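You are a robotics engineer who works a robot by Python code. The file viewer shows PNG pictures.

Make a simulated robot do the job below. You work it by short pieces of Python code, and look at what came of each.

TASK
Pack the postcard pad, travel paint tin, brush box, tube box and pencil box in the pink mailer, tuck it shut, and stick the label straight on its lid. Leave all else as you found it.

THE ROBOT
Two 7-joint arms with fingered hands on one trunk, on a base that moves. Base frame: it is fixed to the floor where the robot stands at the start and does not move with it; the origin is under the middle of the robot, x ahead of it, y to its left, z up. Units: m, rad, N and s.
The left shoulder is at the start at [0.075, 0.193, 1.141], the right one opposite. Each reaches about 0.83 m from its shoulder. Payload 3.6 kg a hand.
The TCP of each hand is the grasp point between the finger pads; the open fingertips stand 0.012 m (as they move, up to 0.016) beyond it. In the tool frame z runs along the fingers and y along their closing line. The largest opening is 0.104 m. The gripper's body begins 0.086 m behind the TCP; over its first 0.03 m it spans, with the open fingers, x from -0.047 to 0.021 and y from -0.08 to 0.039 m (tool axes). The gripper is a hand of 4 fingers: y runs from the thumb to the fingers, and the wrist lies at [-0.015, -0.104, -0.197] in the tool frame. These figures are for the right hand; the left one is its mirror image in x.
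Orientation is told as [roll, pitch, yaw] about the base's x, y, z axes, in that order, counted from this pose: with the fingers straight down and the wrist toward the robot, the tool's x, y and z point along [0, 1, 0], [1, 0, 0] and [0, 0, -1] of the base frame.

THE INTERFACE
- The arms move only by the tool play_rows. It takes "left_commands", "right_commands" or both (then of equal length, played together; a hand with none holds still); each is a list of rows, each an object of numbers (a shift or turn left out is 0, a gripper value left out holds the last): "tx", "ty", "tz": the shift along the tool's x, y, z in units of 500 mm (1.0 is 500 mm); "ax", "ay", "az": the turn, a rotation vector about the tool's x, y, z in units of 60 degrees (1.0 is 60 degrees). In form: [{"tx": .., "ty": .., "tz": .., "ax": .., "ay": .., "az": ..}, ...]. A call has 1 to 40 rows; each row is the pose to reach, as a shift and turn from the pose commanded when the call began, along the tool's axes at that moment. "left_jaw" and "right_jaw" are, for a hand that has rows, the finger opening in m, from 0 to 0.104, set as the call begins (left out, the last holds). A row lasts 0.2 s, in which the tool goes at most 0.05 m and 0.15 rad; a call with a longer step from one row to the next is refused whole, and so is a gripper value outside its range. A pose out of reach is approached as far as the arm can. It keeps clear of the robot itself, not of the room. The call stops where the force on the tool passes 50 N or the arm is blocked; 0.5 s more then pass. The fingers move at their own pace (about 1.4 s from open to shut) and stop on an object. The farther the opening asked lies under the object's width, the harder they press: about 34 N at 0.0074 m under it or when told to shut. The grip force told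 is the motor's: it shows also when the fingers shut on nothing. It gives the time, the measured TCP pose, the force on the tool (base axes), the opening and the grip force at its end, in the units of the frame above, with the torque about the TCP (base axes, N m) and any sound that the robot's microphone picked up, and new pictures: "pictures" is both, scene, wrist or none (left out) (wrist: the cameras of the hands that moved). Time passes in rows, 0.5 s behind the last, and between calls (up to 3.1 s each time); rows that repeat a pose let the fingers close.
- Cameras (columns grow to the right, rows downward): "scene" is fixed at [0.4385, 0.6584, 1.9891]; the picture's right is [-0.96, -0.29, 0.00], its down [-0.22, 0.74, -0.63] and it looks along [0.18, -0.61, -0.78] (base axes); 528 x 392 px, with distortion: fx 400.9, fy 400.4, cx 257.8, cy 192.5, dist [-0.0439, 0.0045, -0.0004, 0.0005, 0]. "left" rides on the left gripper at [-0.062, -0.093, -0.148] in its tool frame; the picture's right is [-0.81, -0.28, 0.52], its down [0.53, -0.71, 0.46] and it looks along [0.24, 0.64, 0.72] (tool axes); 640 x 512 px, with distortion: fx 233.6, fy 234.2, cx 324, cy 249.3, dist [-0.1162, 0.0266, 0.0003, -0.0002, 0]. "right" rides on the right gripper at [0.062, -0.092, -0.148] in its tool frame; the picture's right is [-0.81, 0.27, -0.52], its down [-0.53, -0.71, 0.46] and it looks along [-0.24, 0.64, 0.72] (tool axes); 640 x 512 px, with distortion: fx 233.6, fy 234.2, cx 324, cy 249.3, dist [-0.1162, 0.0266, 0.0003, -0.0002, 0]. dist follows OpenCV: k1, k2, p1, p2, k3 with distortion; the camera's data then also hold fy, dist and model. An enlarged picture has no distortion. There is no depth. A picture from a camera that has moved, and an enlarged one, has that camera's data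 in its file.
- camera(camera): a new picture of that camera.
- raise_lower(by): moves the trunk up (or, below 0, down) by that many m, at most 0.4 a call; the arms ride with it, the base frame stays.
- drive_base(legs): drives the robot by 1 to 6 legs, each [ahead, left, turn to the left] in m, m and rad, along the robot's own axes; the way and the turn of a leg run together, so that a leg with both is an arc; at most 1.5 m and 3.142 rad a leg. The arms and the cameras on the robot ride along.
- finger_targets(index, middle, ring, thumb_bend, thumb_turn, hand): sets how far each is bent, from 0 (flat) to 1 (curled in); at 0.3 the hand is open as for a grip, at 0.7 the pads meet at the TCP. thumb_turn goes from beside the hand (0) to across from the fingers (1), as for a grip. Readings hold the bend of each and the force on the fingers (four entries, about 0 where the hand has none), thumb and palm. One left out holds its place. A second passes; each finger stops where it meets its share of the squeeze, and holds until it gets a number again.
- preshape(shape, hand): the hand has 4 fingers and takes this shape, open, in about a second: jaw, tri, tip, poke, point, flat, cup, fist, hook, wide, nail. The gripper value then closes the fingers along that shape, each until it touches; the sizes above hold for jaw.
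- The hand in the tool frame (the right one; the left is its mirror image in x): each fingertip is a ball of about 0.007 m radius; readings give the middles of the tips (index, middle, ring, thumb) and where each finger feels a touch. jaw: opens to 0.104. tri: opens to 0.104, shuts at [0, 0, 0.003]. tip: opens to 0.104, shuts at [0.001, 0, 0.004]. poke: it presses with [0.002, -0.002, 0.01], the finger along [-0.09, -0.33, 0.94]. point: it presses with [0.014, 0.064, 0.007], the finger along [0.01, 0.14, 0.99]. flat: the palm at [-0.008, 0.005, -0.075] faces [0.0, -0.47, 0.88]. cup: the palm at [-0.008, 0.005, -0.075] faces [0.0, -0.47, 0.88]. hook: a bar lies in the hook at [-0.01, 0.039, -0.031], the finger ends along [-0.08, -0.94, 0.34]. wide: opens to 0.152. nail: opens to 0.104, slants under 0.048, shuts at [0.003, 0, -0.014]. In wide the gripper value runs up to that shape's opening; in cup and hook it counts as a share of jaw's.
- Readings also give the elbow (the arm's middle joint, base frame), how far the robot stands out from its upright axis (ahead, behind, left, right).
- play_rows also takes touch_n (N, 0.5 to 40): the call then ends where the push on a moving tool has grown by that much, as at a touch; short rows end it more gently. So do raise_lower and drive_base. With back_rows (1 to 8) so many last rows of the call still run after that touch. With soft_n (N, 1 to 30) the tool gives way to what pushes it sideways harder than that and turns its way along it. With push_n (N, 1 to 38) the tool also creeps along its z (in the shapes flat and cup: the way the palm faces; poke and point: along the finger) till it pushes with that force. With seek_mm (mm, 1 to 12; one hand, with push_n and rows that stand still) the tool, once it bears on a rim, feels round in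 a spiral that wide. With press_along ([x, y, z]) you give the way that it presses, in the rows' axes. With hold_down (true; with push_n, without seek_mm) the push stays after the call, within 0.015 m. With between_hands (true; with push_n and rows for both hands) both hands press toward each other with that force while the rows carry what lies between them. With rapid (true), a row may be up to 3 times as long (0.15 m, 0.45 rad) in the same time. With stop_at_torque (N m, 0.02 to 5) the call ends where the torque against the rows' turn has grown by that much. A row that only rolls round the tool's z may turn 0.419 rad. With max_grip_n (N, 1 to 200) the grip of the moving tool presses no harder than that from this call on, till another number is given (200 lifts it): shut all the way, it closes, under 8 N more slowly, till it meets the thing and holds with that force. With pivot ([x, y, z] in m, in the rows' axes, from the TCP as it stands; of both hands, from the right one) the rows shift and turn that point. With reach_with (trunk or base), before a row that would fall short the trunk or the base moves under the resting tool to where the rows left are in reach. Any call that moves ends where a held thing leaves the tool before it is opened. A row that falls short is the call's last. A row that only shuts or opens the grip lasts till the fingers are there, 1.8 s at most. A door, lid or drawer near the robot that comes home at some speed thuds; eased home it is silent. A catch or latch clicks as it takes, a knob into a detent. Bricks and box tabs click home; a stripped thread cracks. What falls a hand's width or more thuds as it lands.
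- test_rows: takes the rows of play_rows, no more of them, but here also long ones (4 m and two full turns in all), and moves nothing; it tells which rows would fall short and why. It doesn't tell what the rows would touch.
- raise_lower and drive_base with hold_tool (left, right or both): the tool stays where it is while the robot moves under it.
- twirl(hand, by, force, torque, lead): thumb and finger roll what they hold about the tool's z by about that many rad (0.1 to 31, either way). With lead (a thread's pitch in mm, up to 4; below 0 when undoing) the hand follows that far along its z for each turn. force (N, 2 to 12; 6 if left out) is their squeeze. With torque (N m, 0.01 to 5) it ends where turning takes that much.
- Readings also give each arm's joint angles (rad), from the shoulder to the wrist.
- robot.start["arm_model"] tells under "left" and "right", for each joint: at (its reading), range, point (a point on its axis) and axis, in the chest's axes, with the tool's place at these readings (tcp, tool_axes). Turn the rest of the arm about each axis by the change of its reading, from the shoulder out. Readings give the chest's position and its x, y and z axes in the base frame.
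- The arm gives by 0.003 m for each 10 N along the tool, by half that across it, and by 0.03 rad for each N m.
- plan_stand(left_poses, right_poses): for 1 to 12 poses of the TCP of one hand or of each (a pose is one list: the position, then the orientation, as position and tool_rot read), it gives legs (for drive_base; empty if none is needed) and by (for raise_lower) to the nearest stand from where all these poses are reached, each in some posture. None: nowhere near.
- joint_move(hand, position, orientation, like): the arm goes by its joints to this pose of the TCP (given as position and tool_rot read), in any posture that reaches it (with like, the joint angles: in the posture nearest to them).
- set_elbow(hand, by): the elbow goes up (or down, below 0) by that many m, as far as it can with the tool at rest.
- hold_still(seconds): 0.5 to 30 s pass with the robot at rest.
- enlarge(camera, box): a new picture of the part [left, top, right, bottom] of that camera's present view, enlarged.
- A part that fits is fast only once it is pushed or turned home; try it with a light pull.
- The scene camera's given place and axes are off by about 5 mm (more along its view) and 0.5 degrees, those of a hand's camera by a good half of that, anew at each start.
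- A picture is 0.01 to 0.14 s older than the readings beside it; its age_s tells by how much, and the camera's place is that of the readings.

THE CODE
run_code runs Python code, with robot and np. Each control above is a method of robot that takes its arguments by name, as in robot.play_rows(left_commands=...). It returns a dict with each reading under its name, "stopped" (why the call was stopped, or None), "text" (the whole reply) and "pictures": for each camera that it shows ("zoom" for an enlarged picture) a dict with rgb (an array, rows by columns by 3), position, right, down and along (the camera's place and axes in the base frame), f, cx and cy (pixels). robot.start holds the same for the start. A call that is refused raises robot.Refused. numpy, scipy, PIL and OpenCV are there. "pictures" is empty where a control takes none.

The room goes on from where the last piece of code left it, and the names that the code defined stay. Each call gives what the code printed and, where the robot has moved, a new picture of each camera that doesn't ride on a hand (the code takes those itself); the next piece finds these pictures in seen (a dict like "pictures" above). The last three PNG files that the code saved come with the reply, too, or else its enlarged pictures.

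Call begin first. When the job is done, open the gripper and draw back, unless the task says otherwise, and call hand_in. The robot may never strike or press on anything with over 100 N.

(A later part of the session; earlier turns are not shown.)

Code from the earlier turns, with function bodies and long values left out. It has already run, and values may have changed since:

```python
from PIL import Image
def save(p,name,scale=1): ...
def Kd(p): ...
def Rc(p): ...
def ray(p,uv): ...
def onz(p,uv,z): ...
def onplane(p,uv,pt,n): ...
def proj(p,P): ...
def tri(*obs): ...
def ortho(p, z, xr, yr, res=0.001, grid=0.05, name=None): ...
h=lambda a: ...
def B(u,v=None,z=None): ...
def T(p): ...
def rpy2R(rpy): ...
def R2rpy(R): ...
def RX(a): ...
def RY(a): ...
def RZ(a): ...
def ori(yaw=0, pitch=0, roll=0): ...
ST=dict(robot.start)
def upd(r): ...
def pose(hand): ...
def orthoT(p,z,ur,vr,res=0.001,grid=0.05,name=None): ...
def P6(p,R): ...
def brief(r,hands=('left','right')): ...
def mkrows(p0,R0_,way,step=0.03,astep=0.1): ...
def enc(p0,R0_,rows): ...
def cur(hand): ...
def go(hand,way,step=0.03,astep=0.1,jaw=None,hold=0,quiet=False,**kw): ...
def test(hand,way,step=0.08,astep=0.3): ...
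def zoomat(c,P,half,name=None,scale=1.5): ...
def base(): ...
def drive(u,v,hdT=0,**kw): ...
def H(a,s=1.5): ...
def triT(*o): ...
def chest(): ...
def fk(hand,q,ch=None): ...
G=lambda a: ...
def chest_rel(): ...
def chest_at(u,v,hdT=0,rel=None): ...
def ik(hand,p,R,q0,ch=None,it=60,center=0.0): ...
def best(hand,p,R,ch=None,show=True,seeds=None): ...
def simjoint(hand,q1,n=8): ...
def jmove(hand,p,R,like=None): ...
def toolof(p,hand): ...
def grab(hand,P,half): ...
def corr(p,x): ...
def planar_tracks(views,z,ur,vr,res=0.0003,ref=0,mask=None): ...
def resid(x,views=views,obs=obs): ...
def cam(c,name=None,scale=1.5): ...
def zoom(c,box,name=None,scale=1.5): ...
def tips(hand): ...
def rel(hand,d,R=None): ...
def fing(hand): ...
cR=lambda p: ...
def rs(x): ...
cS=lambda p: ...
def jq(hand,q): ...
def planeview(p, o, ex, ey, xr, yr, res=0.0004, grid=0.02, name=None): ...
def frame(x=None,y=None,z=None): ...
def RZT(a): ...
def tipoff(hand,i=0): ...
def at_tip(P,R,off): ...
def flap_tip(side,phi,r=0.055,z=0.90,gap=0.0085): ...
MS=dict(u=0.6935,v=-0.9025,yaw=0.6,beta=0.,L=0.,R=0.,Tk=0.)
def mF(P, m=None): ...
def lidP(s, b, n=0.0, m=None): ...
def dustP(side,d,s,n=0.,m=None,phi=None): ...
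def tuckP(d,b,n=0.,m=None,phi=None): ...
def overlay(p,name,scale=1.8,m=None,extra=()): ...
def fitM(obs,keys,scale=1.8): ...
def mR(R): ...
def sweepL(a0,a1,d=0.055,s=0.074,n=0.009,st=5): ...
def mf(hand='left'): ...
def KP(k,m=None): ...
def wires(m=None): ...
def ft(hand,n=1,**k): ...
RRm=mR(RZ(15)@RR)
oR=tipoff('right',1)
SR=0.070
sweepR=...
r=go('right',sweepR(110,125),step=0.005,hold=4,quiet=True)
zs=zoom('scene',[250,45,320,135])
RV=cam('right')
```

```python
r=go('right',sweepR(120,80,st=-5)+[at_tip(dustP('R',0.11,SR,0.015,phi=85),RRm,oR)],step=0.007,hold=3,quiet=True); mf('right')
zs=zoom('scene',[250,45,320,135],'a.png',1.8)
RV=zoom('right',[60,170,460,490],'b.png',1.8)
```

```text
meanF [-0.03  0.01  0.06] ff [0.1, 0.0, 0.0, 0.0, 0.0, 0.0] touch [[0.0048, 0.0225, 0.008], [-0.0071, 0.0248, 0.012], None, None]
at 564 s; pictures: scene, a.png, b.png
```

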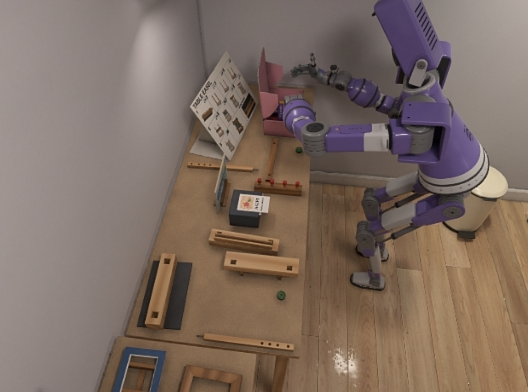

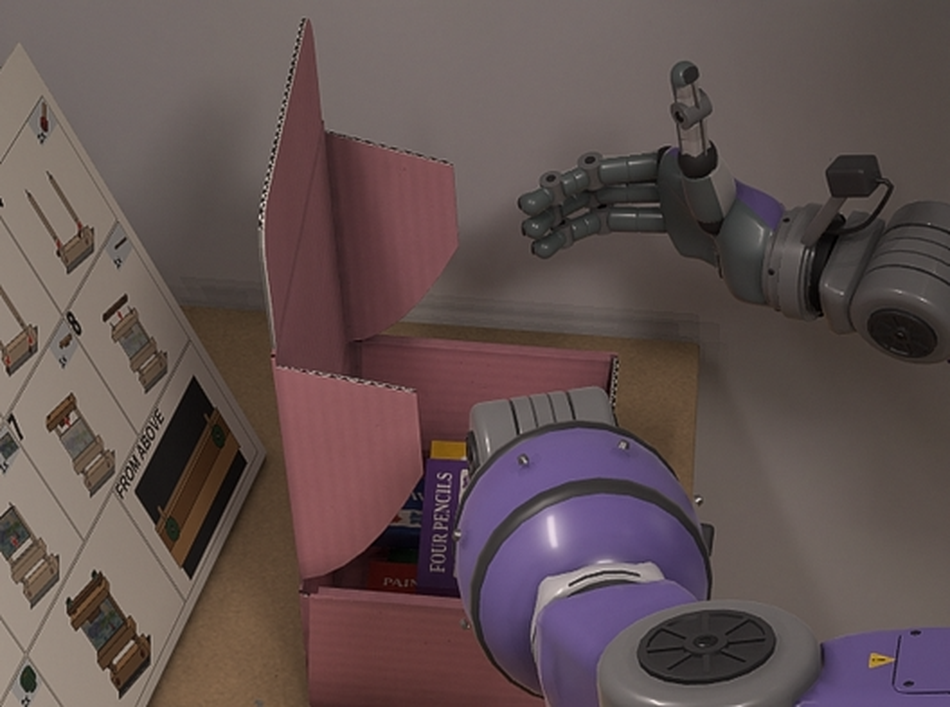

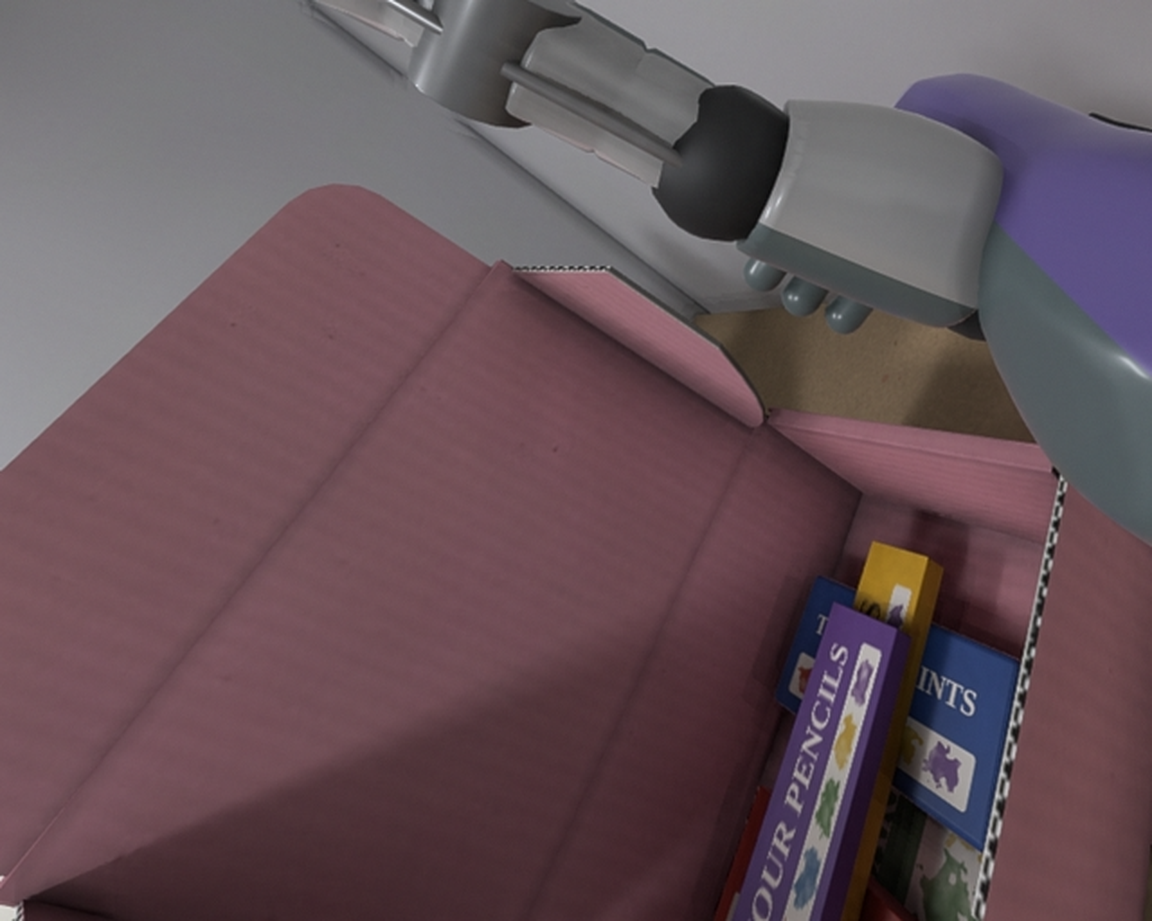

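```python
MS['R']=92; MS['beta']=-8.5
fitM([(zs,'FRt',(617,357)),(zs,'BLo',(302,594)),(zs,'lidL',(274,355)),(zs,'L1',(417,391)),(zs,'R1',(454,164)),(zs,'R0',(458,246)),(zs,'lidR',(324,123)),(RV,'BRi',(768,424)),(RV,'lidR',(502,260)),(RV,'R1',(611,268)),(RV,'R0',(718,345)),(RV,'BRib',(862,492)),(RV,'lidL',(0,884))],['u','v','yaw','beta','L','R'])
overlay(zs,'a.png'); overlay(RV,'b.png')
```

```text
{'u': 0.6983, 'v': -0.9026, 'yaw': -0.4542, 'beta': -7.7211, 'L': 99.7623, 'R': 88.4556, 'Tk': 0.0} res mm [0.5 2.2 2.  0.6 1.8 4.3 1.3 4.7 2.2 3.3 1.  3.5 1.6]
at 564 s; pictures: a.png, b.png
```

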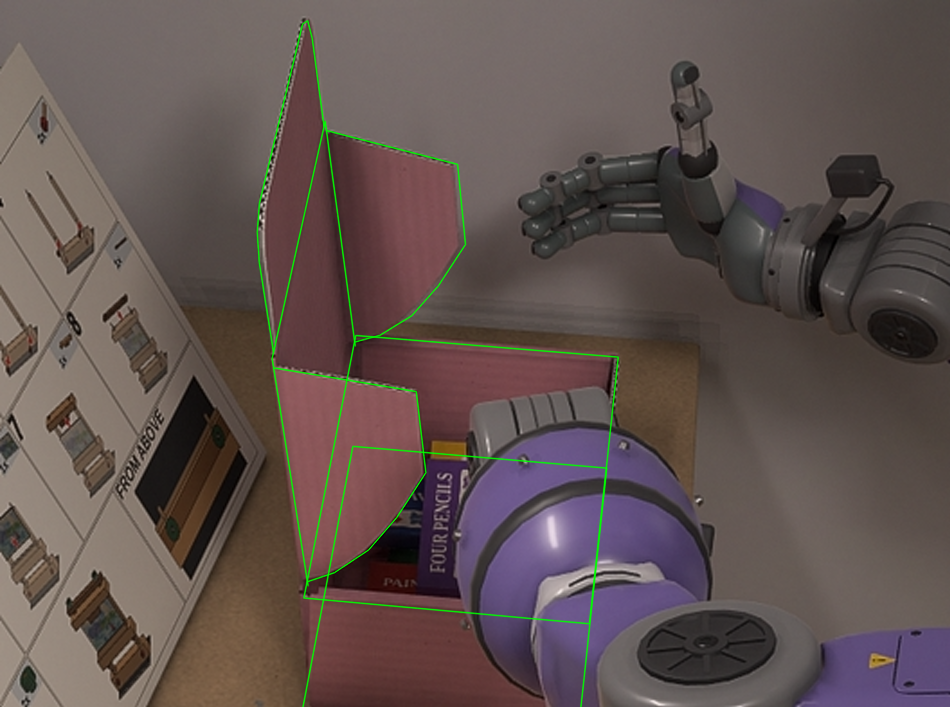

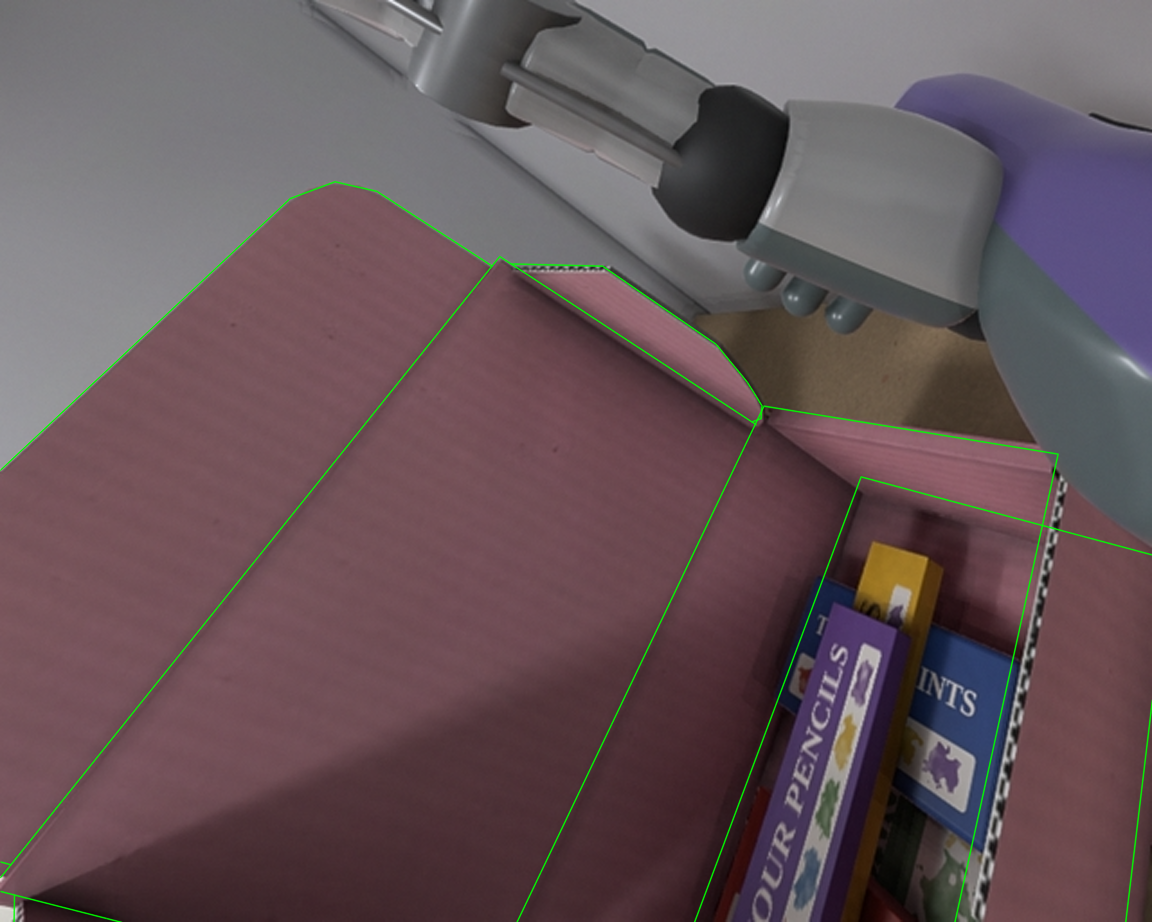

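```python
old=dustP('R',0.057,SR,0.009,m=dict(u=0.6975,v=-0.9021,yaw=-0.3638,beta=-4.7575),phi=125)
for ph in (115,120,125):
    a=dustP('R',0,0.05,0,phi=ph); n=(dustP('R',0,0.05,1,phi=ph)-a); print(ph,(old-a)@n)
r=go('right',sweepR(85,125,d=0.056),step=0.006,hold=3,quiet=True); mf('right')
r=go('right',sweepR(120,80,st=-5)+[at_tip(dustP('R',0.11,SR,0.015,phi=85),RRm,oR)],step=0.007,hold=3,quiet=True)
zs=zoom('scene',[250,45,320,135]); overlay(zs,'a.png',m={**MS,'R':93})
RV=zoom('right',[60,170,460,490]); overlay(RV,'b.png',m={**MS,'R':93})
```

```text
115 0.00039175439194738033
120 0.0057640242043969225
125 0.011092426312238057
  meanF [-0.7  -1.27  0.51] ff [0.9, 0.4, 0.1, 0.1, 0.0, 0.0] touch [[0.0054, 0.0216, 0.0085], None, None, None]
at 573 s; pictures: scene, a.png, b.png
```

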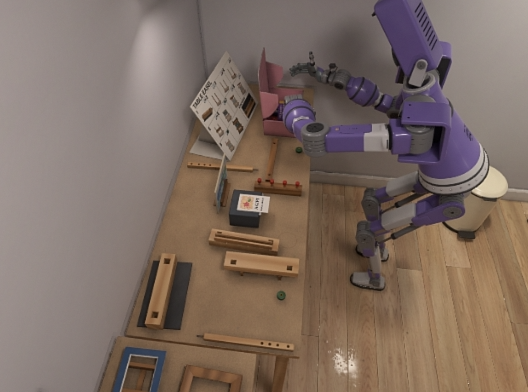

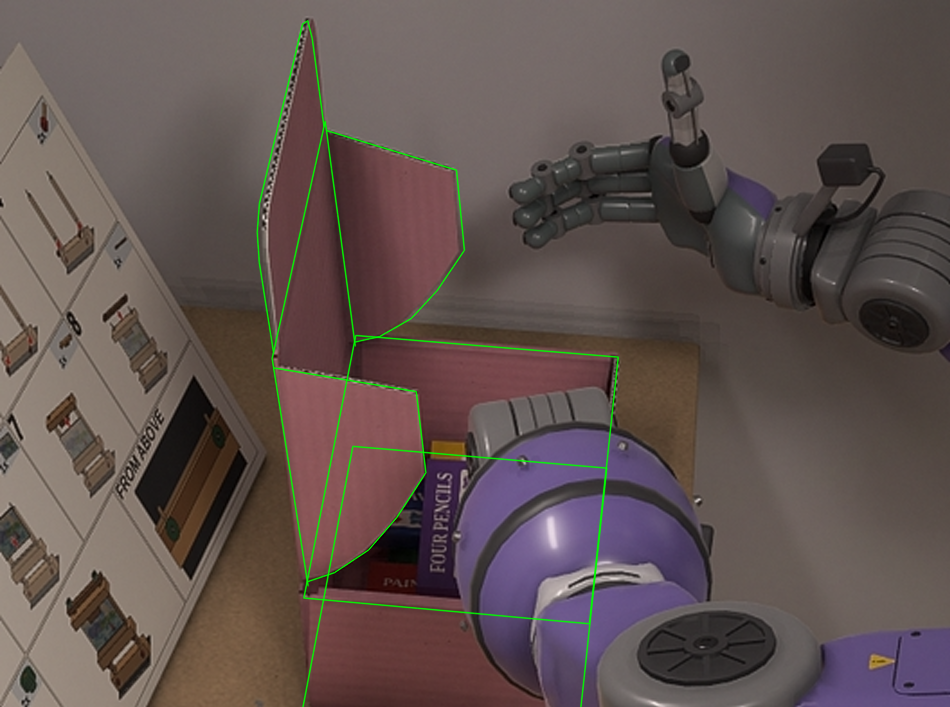

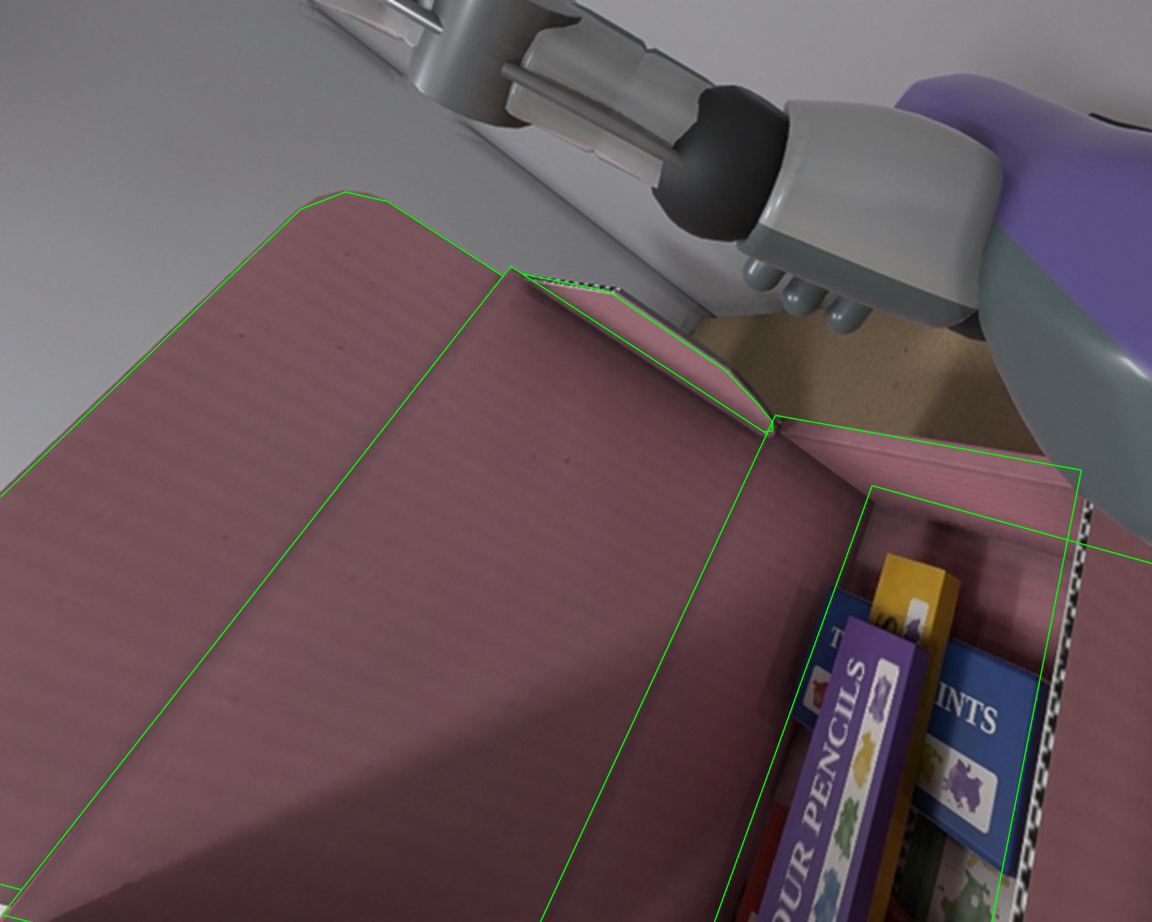

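```python
MS.update(R=92.5,beta=-7.3)
r=go('right',at_tip(dustP('R',0.19,0.10,0.0,phi=90),RRm,oR),step=0.015,quiet=True)
r=upd(robot.preshape(shape='jaw',hand='right'))
r=go('right',rel('right',(0,0,0)),jaw=0.03,hold=6,quiet=True); print(ST['right_fingertips'])
def tuckpose(phi,lead,beta=None,d=0.060,b=-0.025,n=0.):
    m=dict(MS); 
    if beta is not None: m['beta']=beta
    psi=phi+m['beta']; R=mR(ori(0,-(psi+lead),0))
    return at_tip(tuckP(d,b,n,m,phi),R,np.array([0,0,0.003]))
q=ST['right_joint angles']
for nm,(p,R) in [('a',(B(0.52,-0.97,1.03),ori(0,-50))),('above',tuckpose(0,10,d=0.11)),('pinch',tuckpose(0,5)),('40',tuckpose(40,20)),('80',tuckpose(80,5)),('106',tuckpose(106,-12))]:
    print(nm,T(p)); q,e,m,pp=best('right',p,R,seeds=[q])
```

```text
[[0.0057, 0.0224, 0.0038], [-0.0105, 0.022, 0.0037], [-0.0277, 0.0233, 0.0003], [0.0, -0.0227, 0.0025]]
a [ 0.52 -0.97  1.03]
  err 0.000 margin 0.16 q=[-0.04  1.2   0.47  2.36  0.12 -0.45  1.13] elbowT=[ 0.027 -1.072  1.046] wristT=[ 0.302 -0.985  1.077]
above [ 0.7316 -0.9278  1.0923]
  err 0.000 margin 0.03 q=[-0.65  2.54  1.28  1.05  1.7  -1.01  0.29] elbowT=[ 0.334 -0.982  1.244] wristT=[ 0.618 -0.942  1.284]
pinch [ 0.7255 -0.9278  1.0428]
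  err 0.000 margin 0.01 q=[-0.72  2.55  1.25  1.03  1.72 -1.01  0.28] elbowT=[ 0.343 -0.98   1.227] wristT=[ 0.629 -0.942  1.244]
40 [ 0.683  -0.9274  1.0326]
  err 0.000 margin 0.46 q=[-0.69  2.1   0.85  1.92 -0.48 -0.75  2.23] elbowT=[ 0.234 -1.071  1.19 ] wristT=[ 0.463 -0.941  1.069]
80 [ 0.6576 -0.9272  0.9987]
  err 0.000 margin 0.20 q=[-0.95  2.23  0.71  1.79 -1.03 -1.39  2.63] elbowT=[ 0.273 -1.054  1.144] wristT=[ 0.443 -0.941  0.939]
106 [ 0.6555 -0.9272  0.9713]
  err 0.000 margin 0.02 q=[-1.13  2.34  0.73  1.6  -1.12 -1.61  2.72] elbowT=[ 0.298 -1.034  1.105] wristT=[ 0.452 -0.941  0.878]
at 578 s; pictures: scene
```

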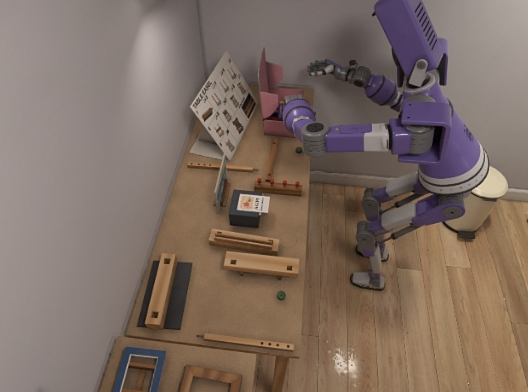

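```python
def path_ik(hand,way,q0,ch=None,show=True):
    q=np.array(q0,float); out=[]
    for p,R in way:
        q,e,m,pp=ik(hand,p,R,q,ch); out.append(q)
        if show: print('  T',T(p).round(3),'e %.3f m %.2f'%(e,m),q.round(2),'elbow',T(pp[3]).round(3),'wrist',T(pp[5]).round(3))
    return out
W=[tuckpose(0,10,d=0.11),tuckpose(0,8),tuckpose(20,20),tuckpose(40,20),tuckpose(60,15),tuckpose(80,5),tuckpose(106,-12)]
for seed in ([1.6,0.9,-0.6,1.3,1.2,-1.4,0.3],[1.4,0.6,-0.1,1.3,1.0,-1.6,0.2]):
    path_ik('right',W,seed); print()
print(ST['right_joint angles'],T(pose('right')[0]))
test('right',[(B(0.55,-0.98,1.02),mR(ori(0,-50))),(B(0.62,-0.94,1.10),mR(ori(0,-15)))]+W);
```

```text
T [ 0.732 -0.928  1.092] e 0.000 m 0.55 [ 2.    0.5  -0.8   1.05  0.95 -1.46  0.17] elbow [ 0.367 -0.966  1.141] wrist [ 0.618 -0.942  1.284]
  T [ 0.725 -0.928  1.043] e 0.000 m 0.58 [ 1.9   0.53 -0.81  1.12  0.95 -1.42  0.2 ] elbow [ 0.359 -0.974  1.114] wrist [ 0.618 -0.942  1.239]
  T [ 0.703 -0.928  1.041] e 0.000 m 0.75 [ 1.47  0.84 -0.67  1.76  0.64 -0.93  0.55] elbow [ 0.261 -1.038  1.036] wrist [ 0.508 -0.941  1.151]
  T [ 0.683 -0.927  1.033] e 0.000 m 0.59 [ 1.08  0.86 -0.48  1.92  0.13 -0.58  0.85] elbow [ 0.204 -1.035  0.98 ] wrist [ 0.463 -0.941  1.069]
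  T [ 0.667 -0.927  1.018] e 0.000 m 0.62 [ 0.79  0.63 -0.21  1.9  -0.32 -0.25  0.97] elbow [ 0.172 -0.98   0.907] wrist [ 0.445 -0.941  0.996]
  T [ 0.658 -0.927  0.999] e 0.000 m 0.72 [ 0.68  0.34  0.    1.79 -0.54  0.1   0.94] elbow [ 0.166 -0.903  0.86 ] wrist [ 0.442 -0.941  0.939]
  T [ 0.655 -0.927  0.971] e 0.000 m 0.49 [ 0.7   0.09  0.19  1.6  -0.61  0.5   0.81] elbow [ 0.185 -0.835  0.845] wrist [ 0.452 -0.941  0.878]

  T [ 0.732 -0.928  1.092] e 0.000 m 0.44 [ 1.91  0.39 -0.5   1.05  0.7  -1.57  0.07] elbow [ 0.381 -0.941  1.118] wrist [ 0.618 -0.942  1.284]
  T [ 0.725 -0.928  1.043] e 0.000 m 0.46 [ 1.8   0.41 -0.5   1.12  0.7  -1.55  0.09] elbow [ 0.372 -0.947  1.086] wrist [ 0.618 -0.942  1.239]
  T [ 0.703 -0.928  1.041] e 0.000 m 0.75 [ 1.3   0.61 -0.32  1.76  0.57 -1.09  0.28] elbow [ 0.28  -0.992  0.98 ] wrist [ 0.508 -0.941  1.151]
  T [ 0.683 -0.927  1.033] e 0.000 m 0.59 [ 0.97  0.61 -0.19  1.92  0.36 -0.65  0.36] elbow [ 0.215 -0.982  0.924] wrist [ 0.463 -0.941  1.069]
  T [ 0.667 -0.927  1.018] e 0.000 m 0.62 [ 0.76  0.5  -0.09  1.9   0.18 -0.24  0.36] elbow [ 0.178 -0.947  0.885] wrist [ 0.445 -0.941  0.996]
  T [ 0.658 -0.927  0.999] e 0.000 m 0.72 [ 0.68  0.4  -0.05  1.79  0.11  0.09  0.33] elbow [ 0.163 -0.918  0.866] wrist [ 0.442 -0.941  0.939]
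  T [ 0.655 -0.927  0.971] e 0.000 m 0.72 [ 0.68  0.31 -0.04  1.6   0.08  0.43  0.29] elbow [ 0.168 -0.894  0.857] wrist [ 0.452 -0.941  0.878]

[0.241, 0.387, 0.272, 2.337, 0.028, -0.745, 1.869] [ 0.5135 -0.9874  0.9605]
19 rows: every row is in reach
right fingertips at the last pose, as now bent (base frame): [[0.806, -0.796, 0.992], [0.809, -0.813, 0.992], [0.808, -0.83, 0.994], [0.804, -0.802, 0.948]]
at 578 s; pictures: scene
```

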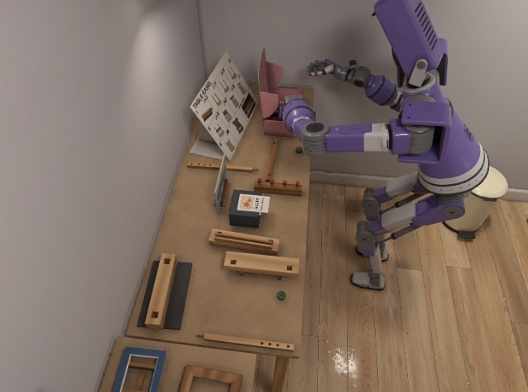

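```python
way=[(B(0.59,-0.96,1.02),mR(ori(0,-70))),(B(0.66,-0.93,1.10),mR(ori(0,-40))),tuckpose(0,10,d=0.11)]
for w_ in way:
    r=go('right',w_,step=0.02,astep=0.1); base()
    if r['stopped'] or T(r['right_elbow'])[1]<-1.085: break
RV=cam('right'); overlay(RV,'a.png',1.5)
zs=zoom('scene',[225,10,345,140]); overlay(zs,'b.png')
```

```text
t=581.9 stopped=None
 right T=[ 0.5917 -0.9589  1.0185] rpyT=[ -0.6 -70.    0.3] F_T=[-0.  -0.2 -0.1] M=[ 0.   -0.03 -0.01] open=0.0277 grip=0.0 elbowT=[ 0.093 -0.996  0.914] q=[ 0.47  0.74  0.02  2.07 -0.59 -0.16  1.33]
 extra: {'left_still pressing with': 14, 'left_touch': [[-0.0053, 0.0043, 0.0034], [0.0117, 0.0035, 0.0028], [0.028, 0.0034, -0.0004], [-0.0002, -0.0067, 0.0031]], "right joints allow a turn about the tool's z of": [2.793, -4.363]}
base T [ 0.0709 -0.5853] headingT -10.0 stands out [0.6, 0.265, 0.307, 0.478] chestT [ 0.1264 -0.5941  1.1553] tilt 29.8 travel [-0.378, 0.158]
t=583.6 stopped=None
 right T=[ 0.6577 -0.9302  1.0987] rpyT=[ -0.1 -40.   -0.3] F_T=[-0.1  0.   0.6] M=[0.01 0.02 0.  ] open=0.0277 grip=0.1 elbowT=[ 0.215 -1.075  1.077] q=[ 1.56  1.07 -0.77  1.98  0.62 -0.86  0.78]
 extra: {'left_still pressing with': 14, 'left_touch': [[-0.0065, 0.0042, 0.0045], [0.0085, 0.0039, 0.0037], [0.0274, 0.0028, -0.001], [-0.0003, -0.0063, 0.0031]], "right joints allow a turn about the tool's z of": [1.396, -3.491]}
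base T [ 0.0709 -0.5853] headingT -10.0 stands out [0.676, 0.265, 0.307, 0.534] chestT [ 0.1264 -0.594   1.1553] tilt 29.8 travel [-0.378, 0.158]
t=585.4 stopped=None
 right T=[ 0.7319 -0.9273  1.0909] rpyT=[ 0.2 -2.5 -0.2] F_T=[-0.3  0.5 -0.2] M=[-0.04 -0.02 -0.01] open=0.0277 grip=0.0 elbowT=[ 0.362 -0.972  1.157] q=[ 2.08  0.54 -0.98  1.03  1.09 -1.39  0.21]
 extra: {'left_still pressing with': 14, 'left_touch': [[-0.0067, 0.004, 0.0035], [0.0103, 0.0042, 0.0041], [0.0279, 0.0019, -0.0009], [-0.0003, -0.0058, 0.004]], "right joints allow a turn about the tool's z of": [1.396, -0.698]}
base T [ 0.0709 -0.5853] headingT -10.0 stands out [0.772, 0.266, 0.307, 0.407] chestT [ 0.1264 -0.5938  1.154 ] tilt 29.9 travel [-0.378, 0.158]
at 585 s; pictures: scene, a.png, b.png
```

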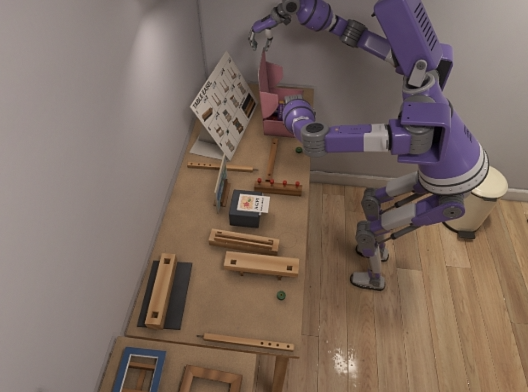

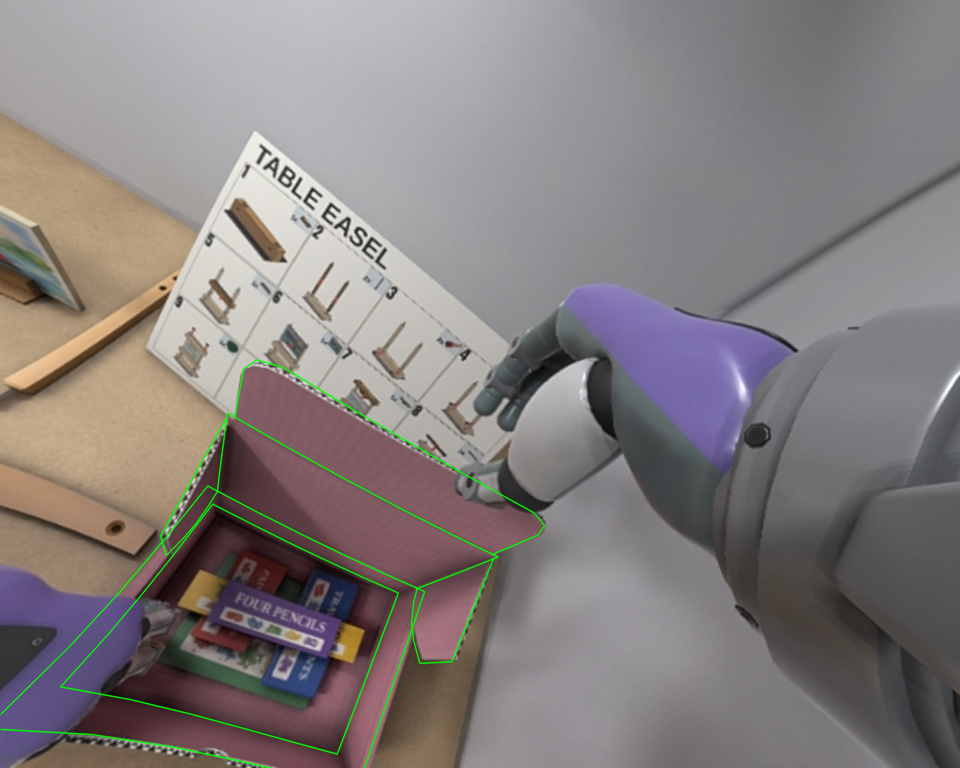

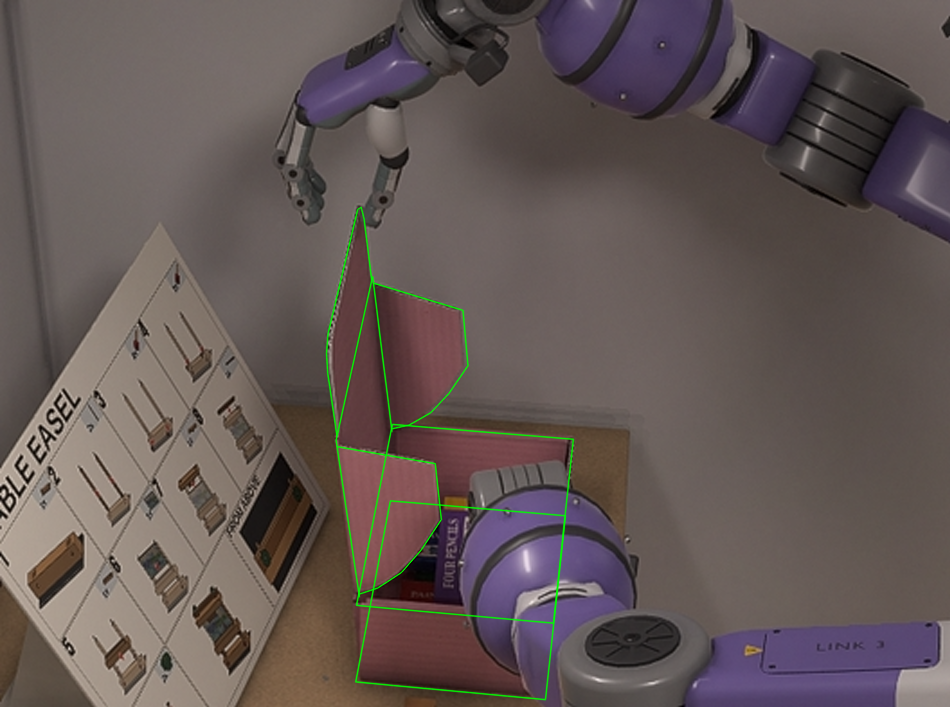

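```python
r=go('right',tuckpose(0,8),step=0.006,touch_n=2.5,quiet=True)
r=go('right',rel('right',(0,0,0)),jaw=0.0,hold=7,max_grip_n=24,quiet=True); mf('right')
def chk(phi,nm):
    global zs
    zs=zoom('scene',[240,25,330,130]); overlay(zs,'t.png',1.2,m={**MS,'Tk':phi}); return np.array(Image.open('t.png'))[:,100:560]
ims_=[chk(0,'')]
for seg in ([(0,14),(2,20),(6,22)],[(10,22),(15,22),(20,22),(25,22)]):
    r=go('right',[tuckpose(*a) for a in seg],step=0.003,astep=0.04,hold=3,quiet=True); mf('right'); print(T(r['right_moment']),T(r['left_force']))
    ims_.append(chk(seg[-1][0],''))
    if r['stopped'] or np.linalg.norm(r['right_force'])>14: break
Image.fromarray(np.hstack(ims_)).save('a.png')
RV=cam('right'); overlay(RV,'b.png',1.5,m={**MS,'Tk':25})
```

```text
meanF [-0.02  0.01  0.16] ff [11.3, 7.4, 4.3, 0.1, 23.2, 0.1] touch [[0.0067, 0.0014, 0.0021], [-0.011, 0.0025, 0.0032], [-0.0285, 0.0029, -0.0004], [0.0006, -0.0007, 0.0032]]
  meanF [-0.91 -0.27 -0.11] ff [13.0, 7.2, 5.7, 0.0, 26.6, 0.0] touch [[0.0058, 0.0033, 0.0019], [-0.0103, 0.0033, 0.0024], [-0.0275, 0.0046, -0.0013], [0.0002, -0.0012, 0.0056]]
[0.0385 0.1659 0.15  ] [-1.861  -0.7978 14.1   ]
  meanF [-0.83 -2.8   2.26] ff [15.3, 7.8, 6.4, 0.0, 29.6, 0.1] touch [[0.0047, 0.0036, 0.002], [-0.0118, 0.0037, 0.0018], [-0.0282, 0.005, -0.0006], [0.0004, -0.0004, 0.0044]]
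[-0.0254  0.2073  0.2   ] [-0.1272  1.0363 14.3   ]
at 596 s; pictures: scene, t.png, a.png, b.png
```

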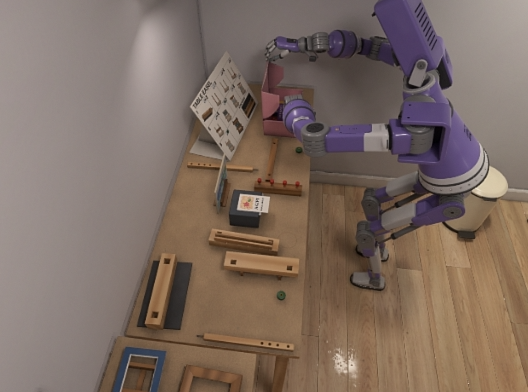

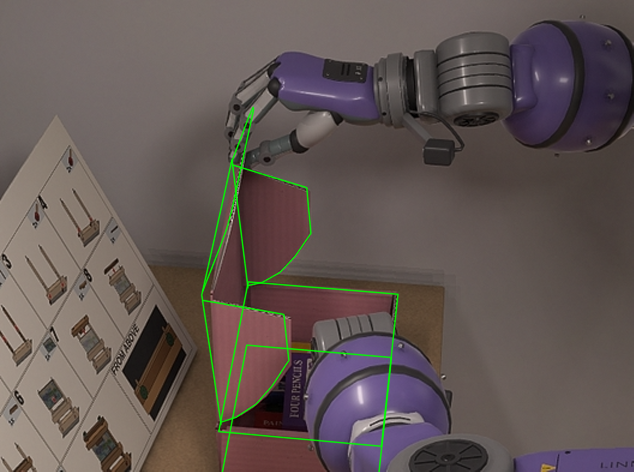

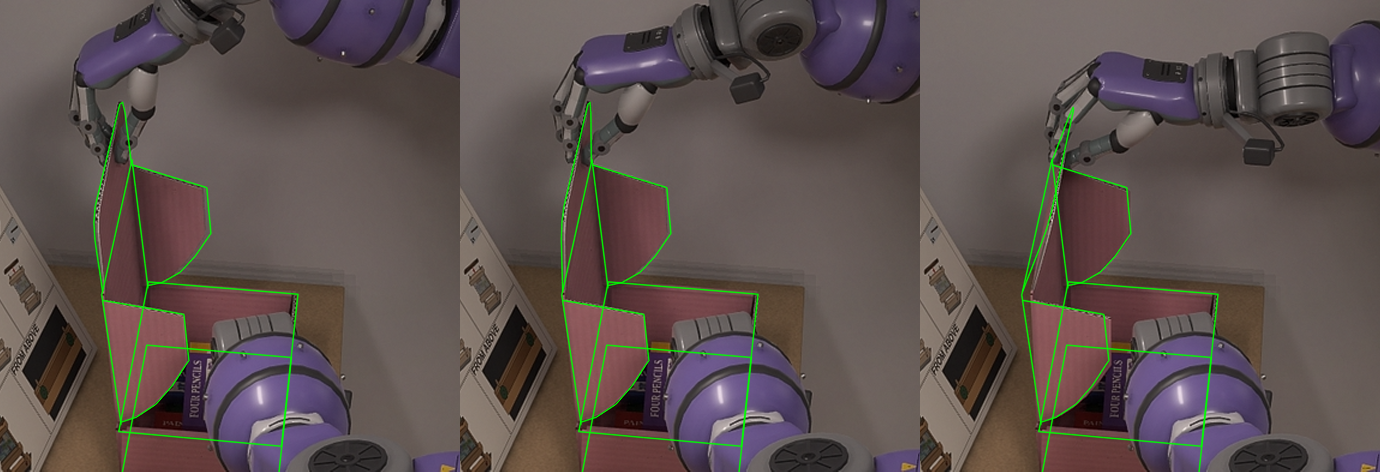

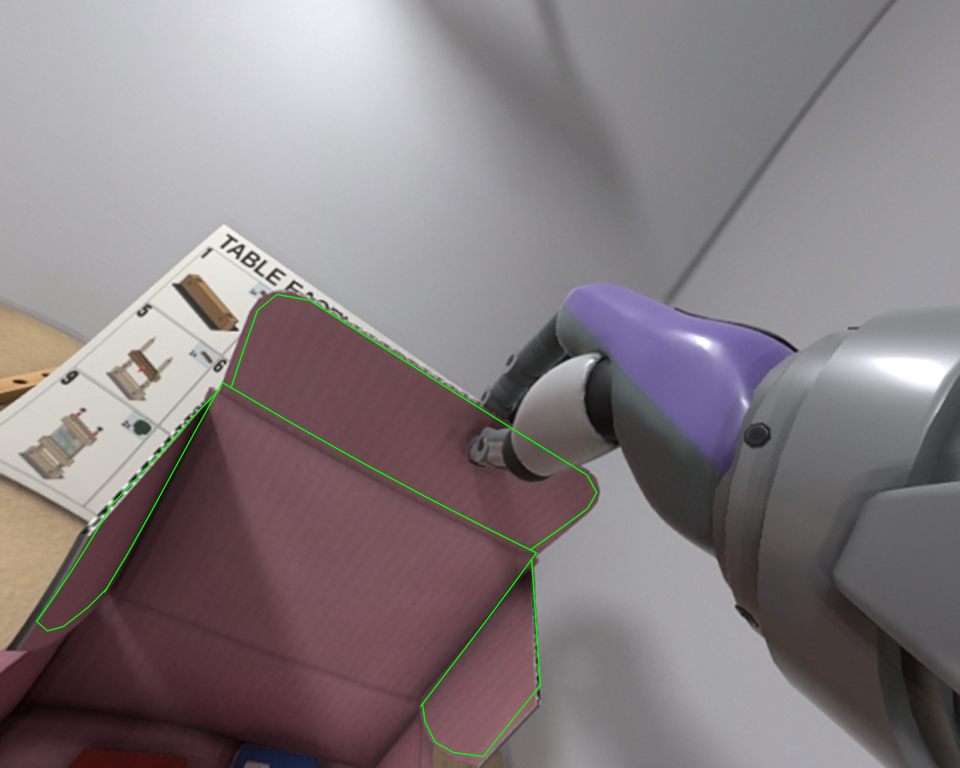

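```python
ims_=[]
for seg in ([(35,22),(45,21),(55,18)],[(65,14),(75,8),(85,2)],[(92,-3),(99,-8),(106,-13)]):
    r=go('right',[tuckpose(*a) for a in seg],step=0.003,astep=0.04,hold=3,quiet=True); mf('right'); print(T(r['right_moment']),T(r['left_force']),T(r['right_elbow']),r['right_joint angles'])
    ims_.append(chk(seg[-1][0],''))
    if r['stopped'] or np.linalg.norm(r['right_force'])>14: break
Image.fromarray(np.hstack(ims_)).save('a.png')
RV=cam('right'); overlay(RV,'b.png',1.5,m={**MS,'Tk':seg[-1][0]})
```

```text
meanF [-1.32 -3.17  5.47] ff [14.3, 8.9, 5.8, 0.0, 26.6, 0.0] touch [[0.0061, 0.0044, 0.0028], [-0.009, 0.0044, 0.0025], [-0.0266, 0.0069, -0.0019], [0.0016, 0.0007, 0.0041]]
[-0.0868  0.0858  0.16  ] [-0.4474 -0.8366 13.8   ] [ 0.1765 -1.0044  0.9293] [0.852, 0.74, -0.312, 1.902, -0.394, -0.311, 1.154]
  meanF [-1.04 -0.83  3.52] ff [12.4, 9.0, 2.6, 0.0, 20.8, 0.0] touch [[0.0057, 0.0031, 0.0037], [-0.0132, 0.0027, 0.0027], [-0.0271, 0.0034, -0.002], [0.0002, -0.0002, 0.0036]]
[-0.1233 -0.0094  0.06  ] [-0.433  -1.3463 12.3   ] [ 0.17   -0.8822  0.8511] [0.679, 0.26, 0.066, 1.752, -0.663, 0.213, 1.0]
  meanF [-1.02 -3.02  4.28] ff [14.2, 11.2, 1.1, 0.0, 22.3, 0.0] touch [[0.0082, 0.0019, 0.0039], [-0.0041, 0.0017, 0.0049], [-0.0276, 0.0018, -0.0004], [0.0019, 0.0008, 0.0036]]
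[ 0.0178 -0.0741  0.    ] [-0.1778  0.7405 12.4   ] [ 0.183  -0.8327  0.8481] [0.698, 0.089, 0.208, 1.609, -0.674, 0.49, 0.874]
at 605 s; pictures: scene, t.png, a.png, b.png
```

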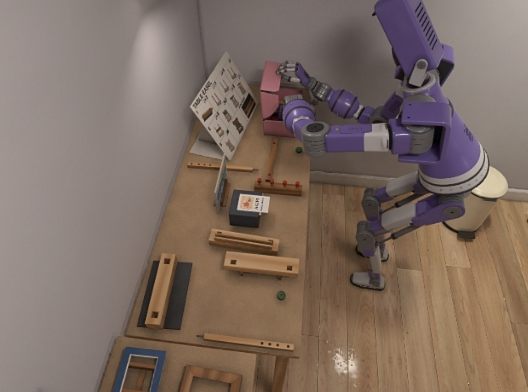

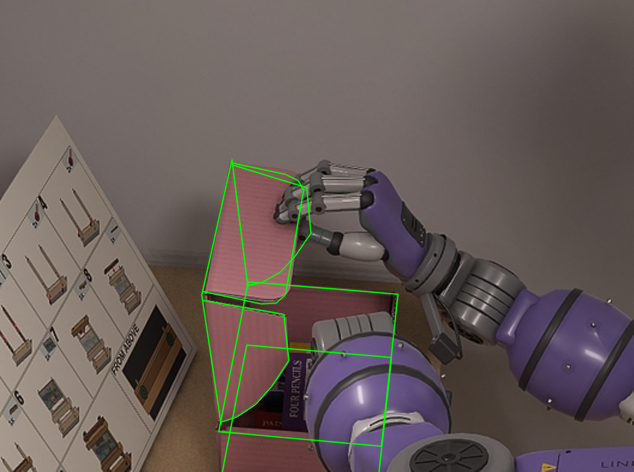

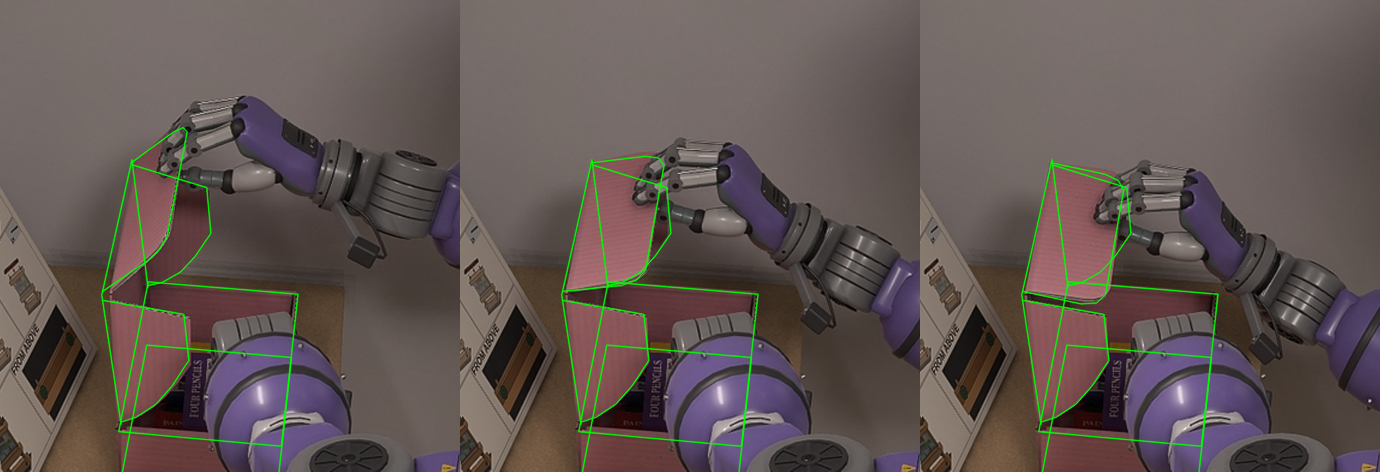

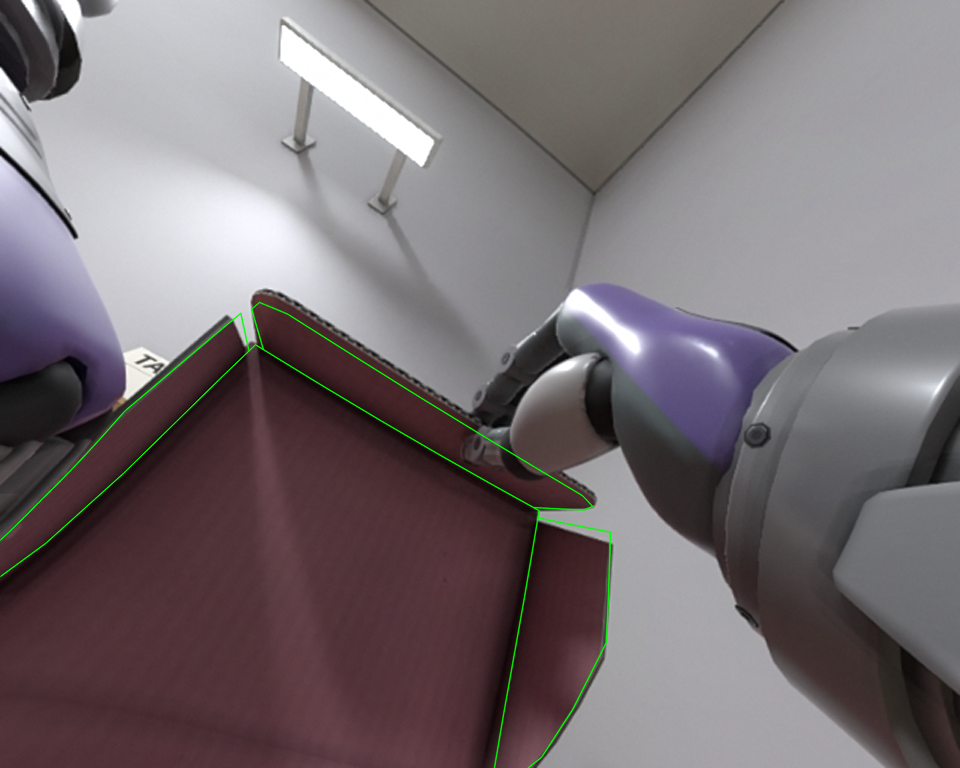

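```python
r=go('right',[tuckpose(110,-17),tuckpose(114,-21)],step=0.002,astep=0.04,hold=3,quiet=True); mf('right')
RV=zoom('right',[100,140,460,430]); overlay(RV,'b.png',m={**MS,'Tk':110})
r=go('right',[tuckpose(100,-12),tuckpose(90,-6),tuckpose(82,-2)],step=0.003,astep=0.04,hold=2,quiet=True); mf('right')
r=go('right',rel('right',(0,0,0)),jaw=0.035,hold=6,quiet=True)
r=go('right',[tuckpose(80,-2,d=0.10),tuckpose(80,-2,d=0.15)],step=0.01,hold=2,quiet=True)
zs=zoom('scene',[240,25,330,130]); overlay(zs,'a.png',m={**MS,'Tk':80})
RV=cam('right'); RV['sc']=1.5; overlay(RV,'c.png',1.5,m={**MS,'Tk':80})
```

```text
meanF [-0.69 -2.55  4.87] ff [15.6, 9.5, 1.2, 0.0, 21.3, 0.0] touch [[0.0077, 0.0019, 0.0039], [-0.0134, 0.0018, 0.0061], [-0.0269, 0.0005, 0.0014], [0.0016, -0.0019, 0.0027]]
  meanF [-0.01 -2.66  0.15] ff [12.7, 6.7, 3.4, 0.1, 23.3, 0.1] touch [[0.0077, 0.0011, 0.0031], [-0.0113, 0.0001, 0.003], [-0.027, 0.0018, 0.0002], [0.0006, -0.0021, 0.0031]]
at 616 s; pictures: scene, b.png, a.png, c.png
```

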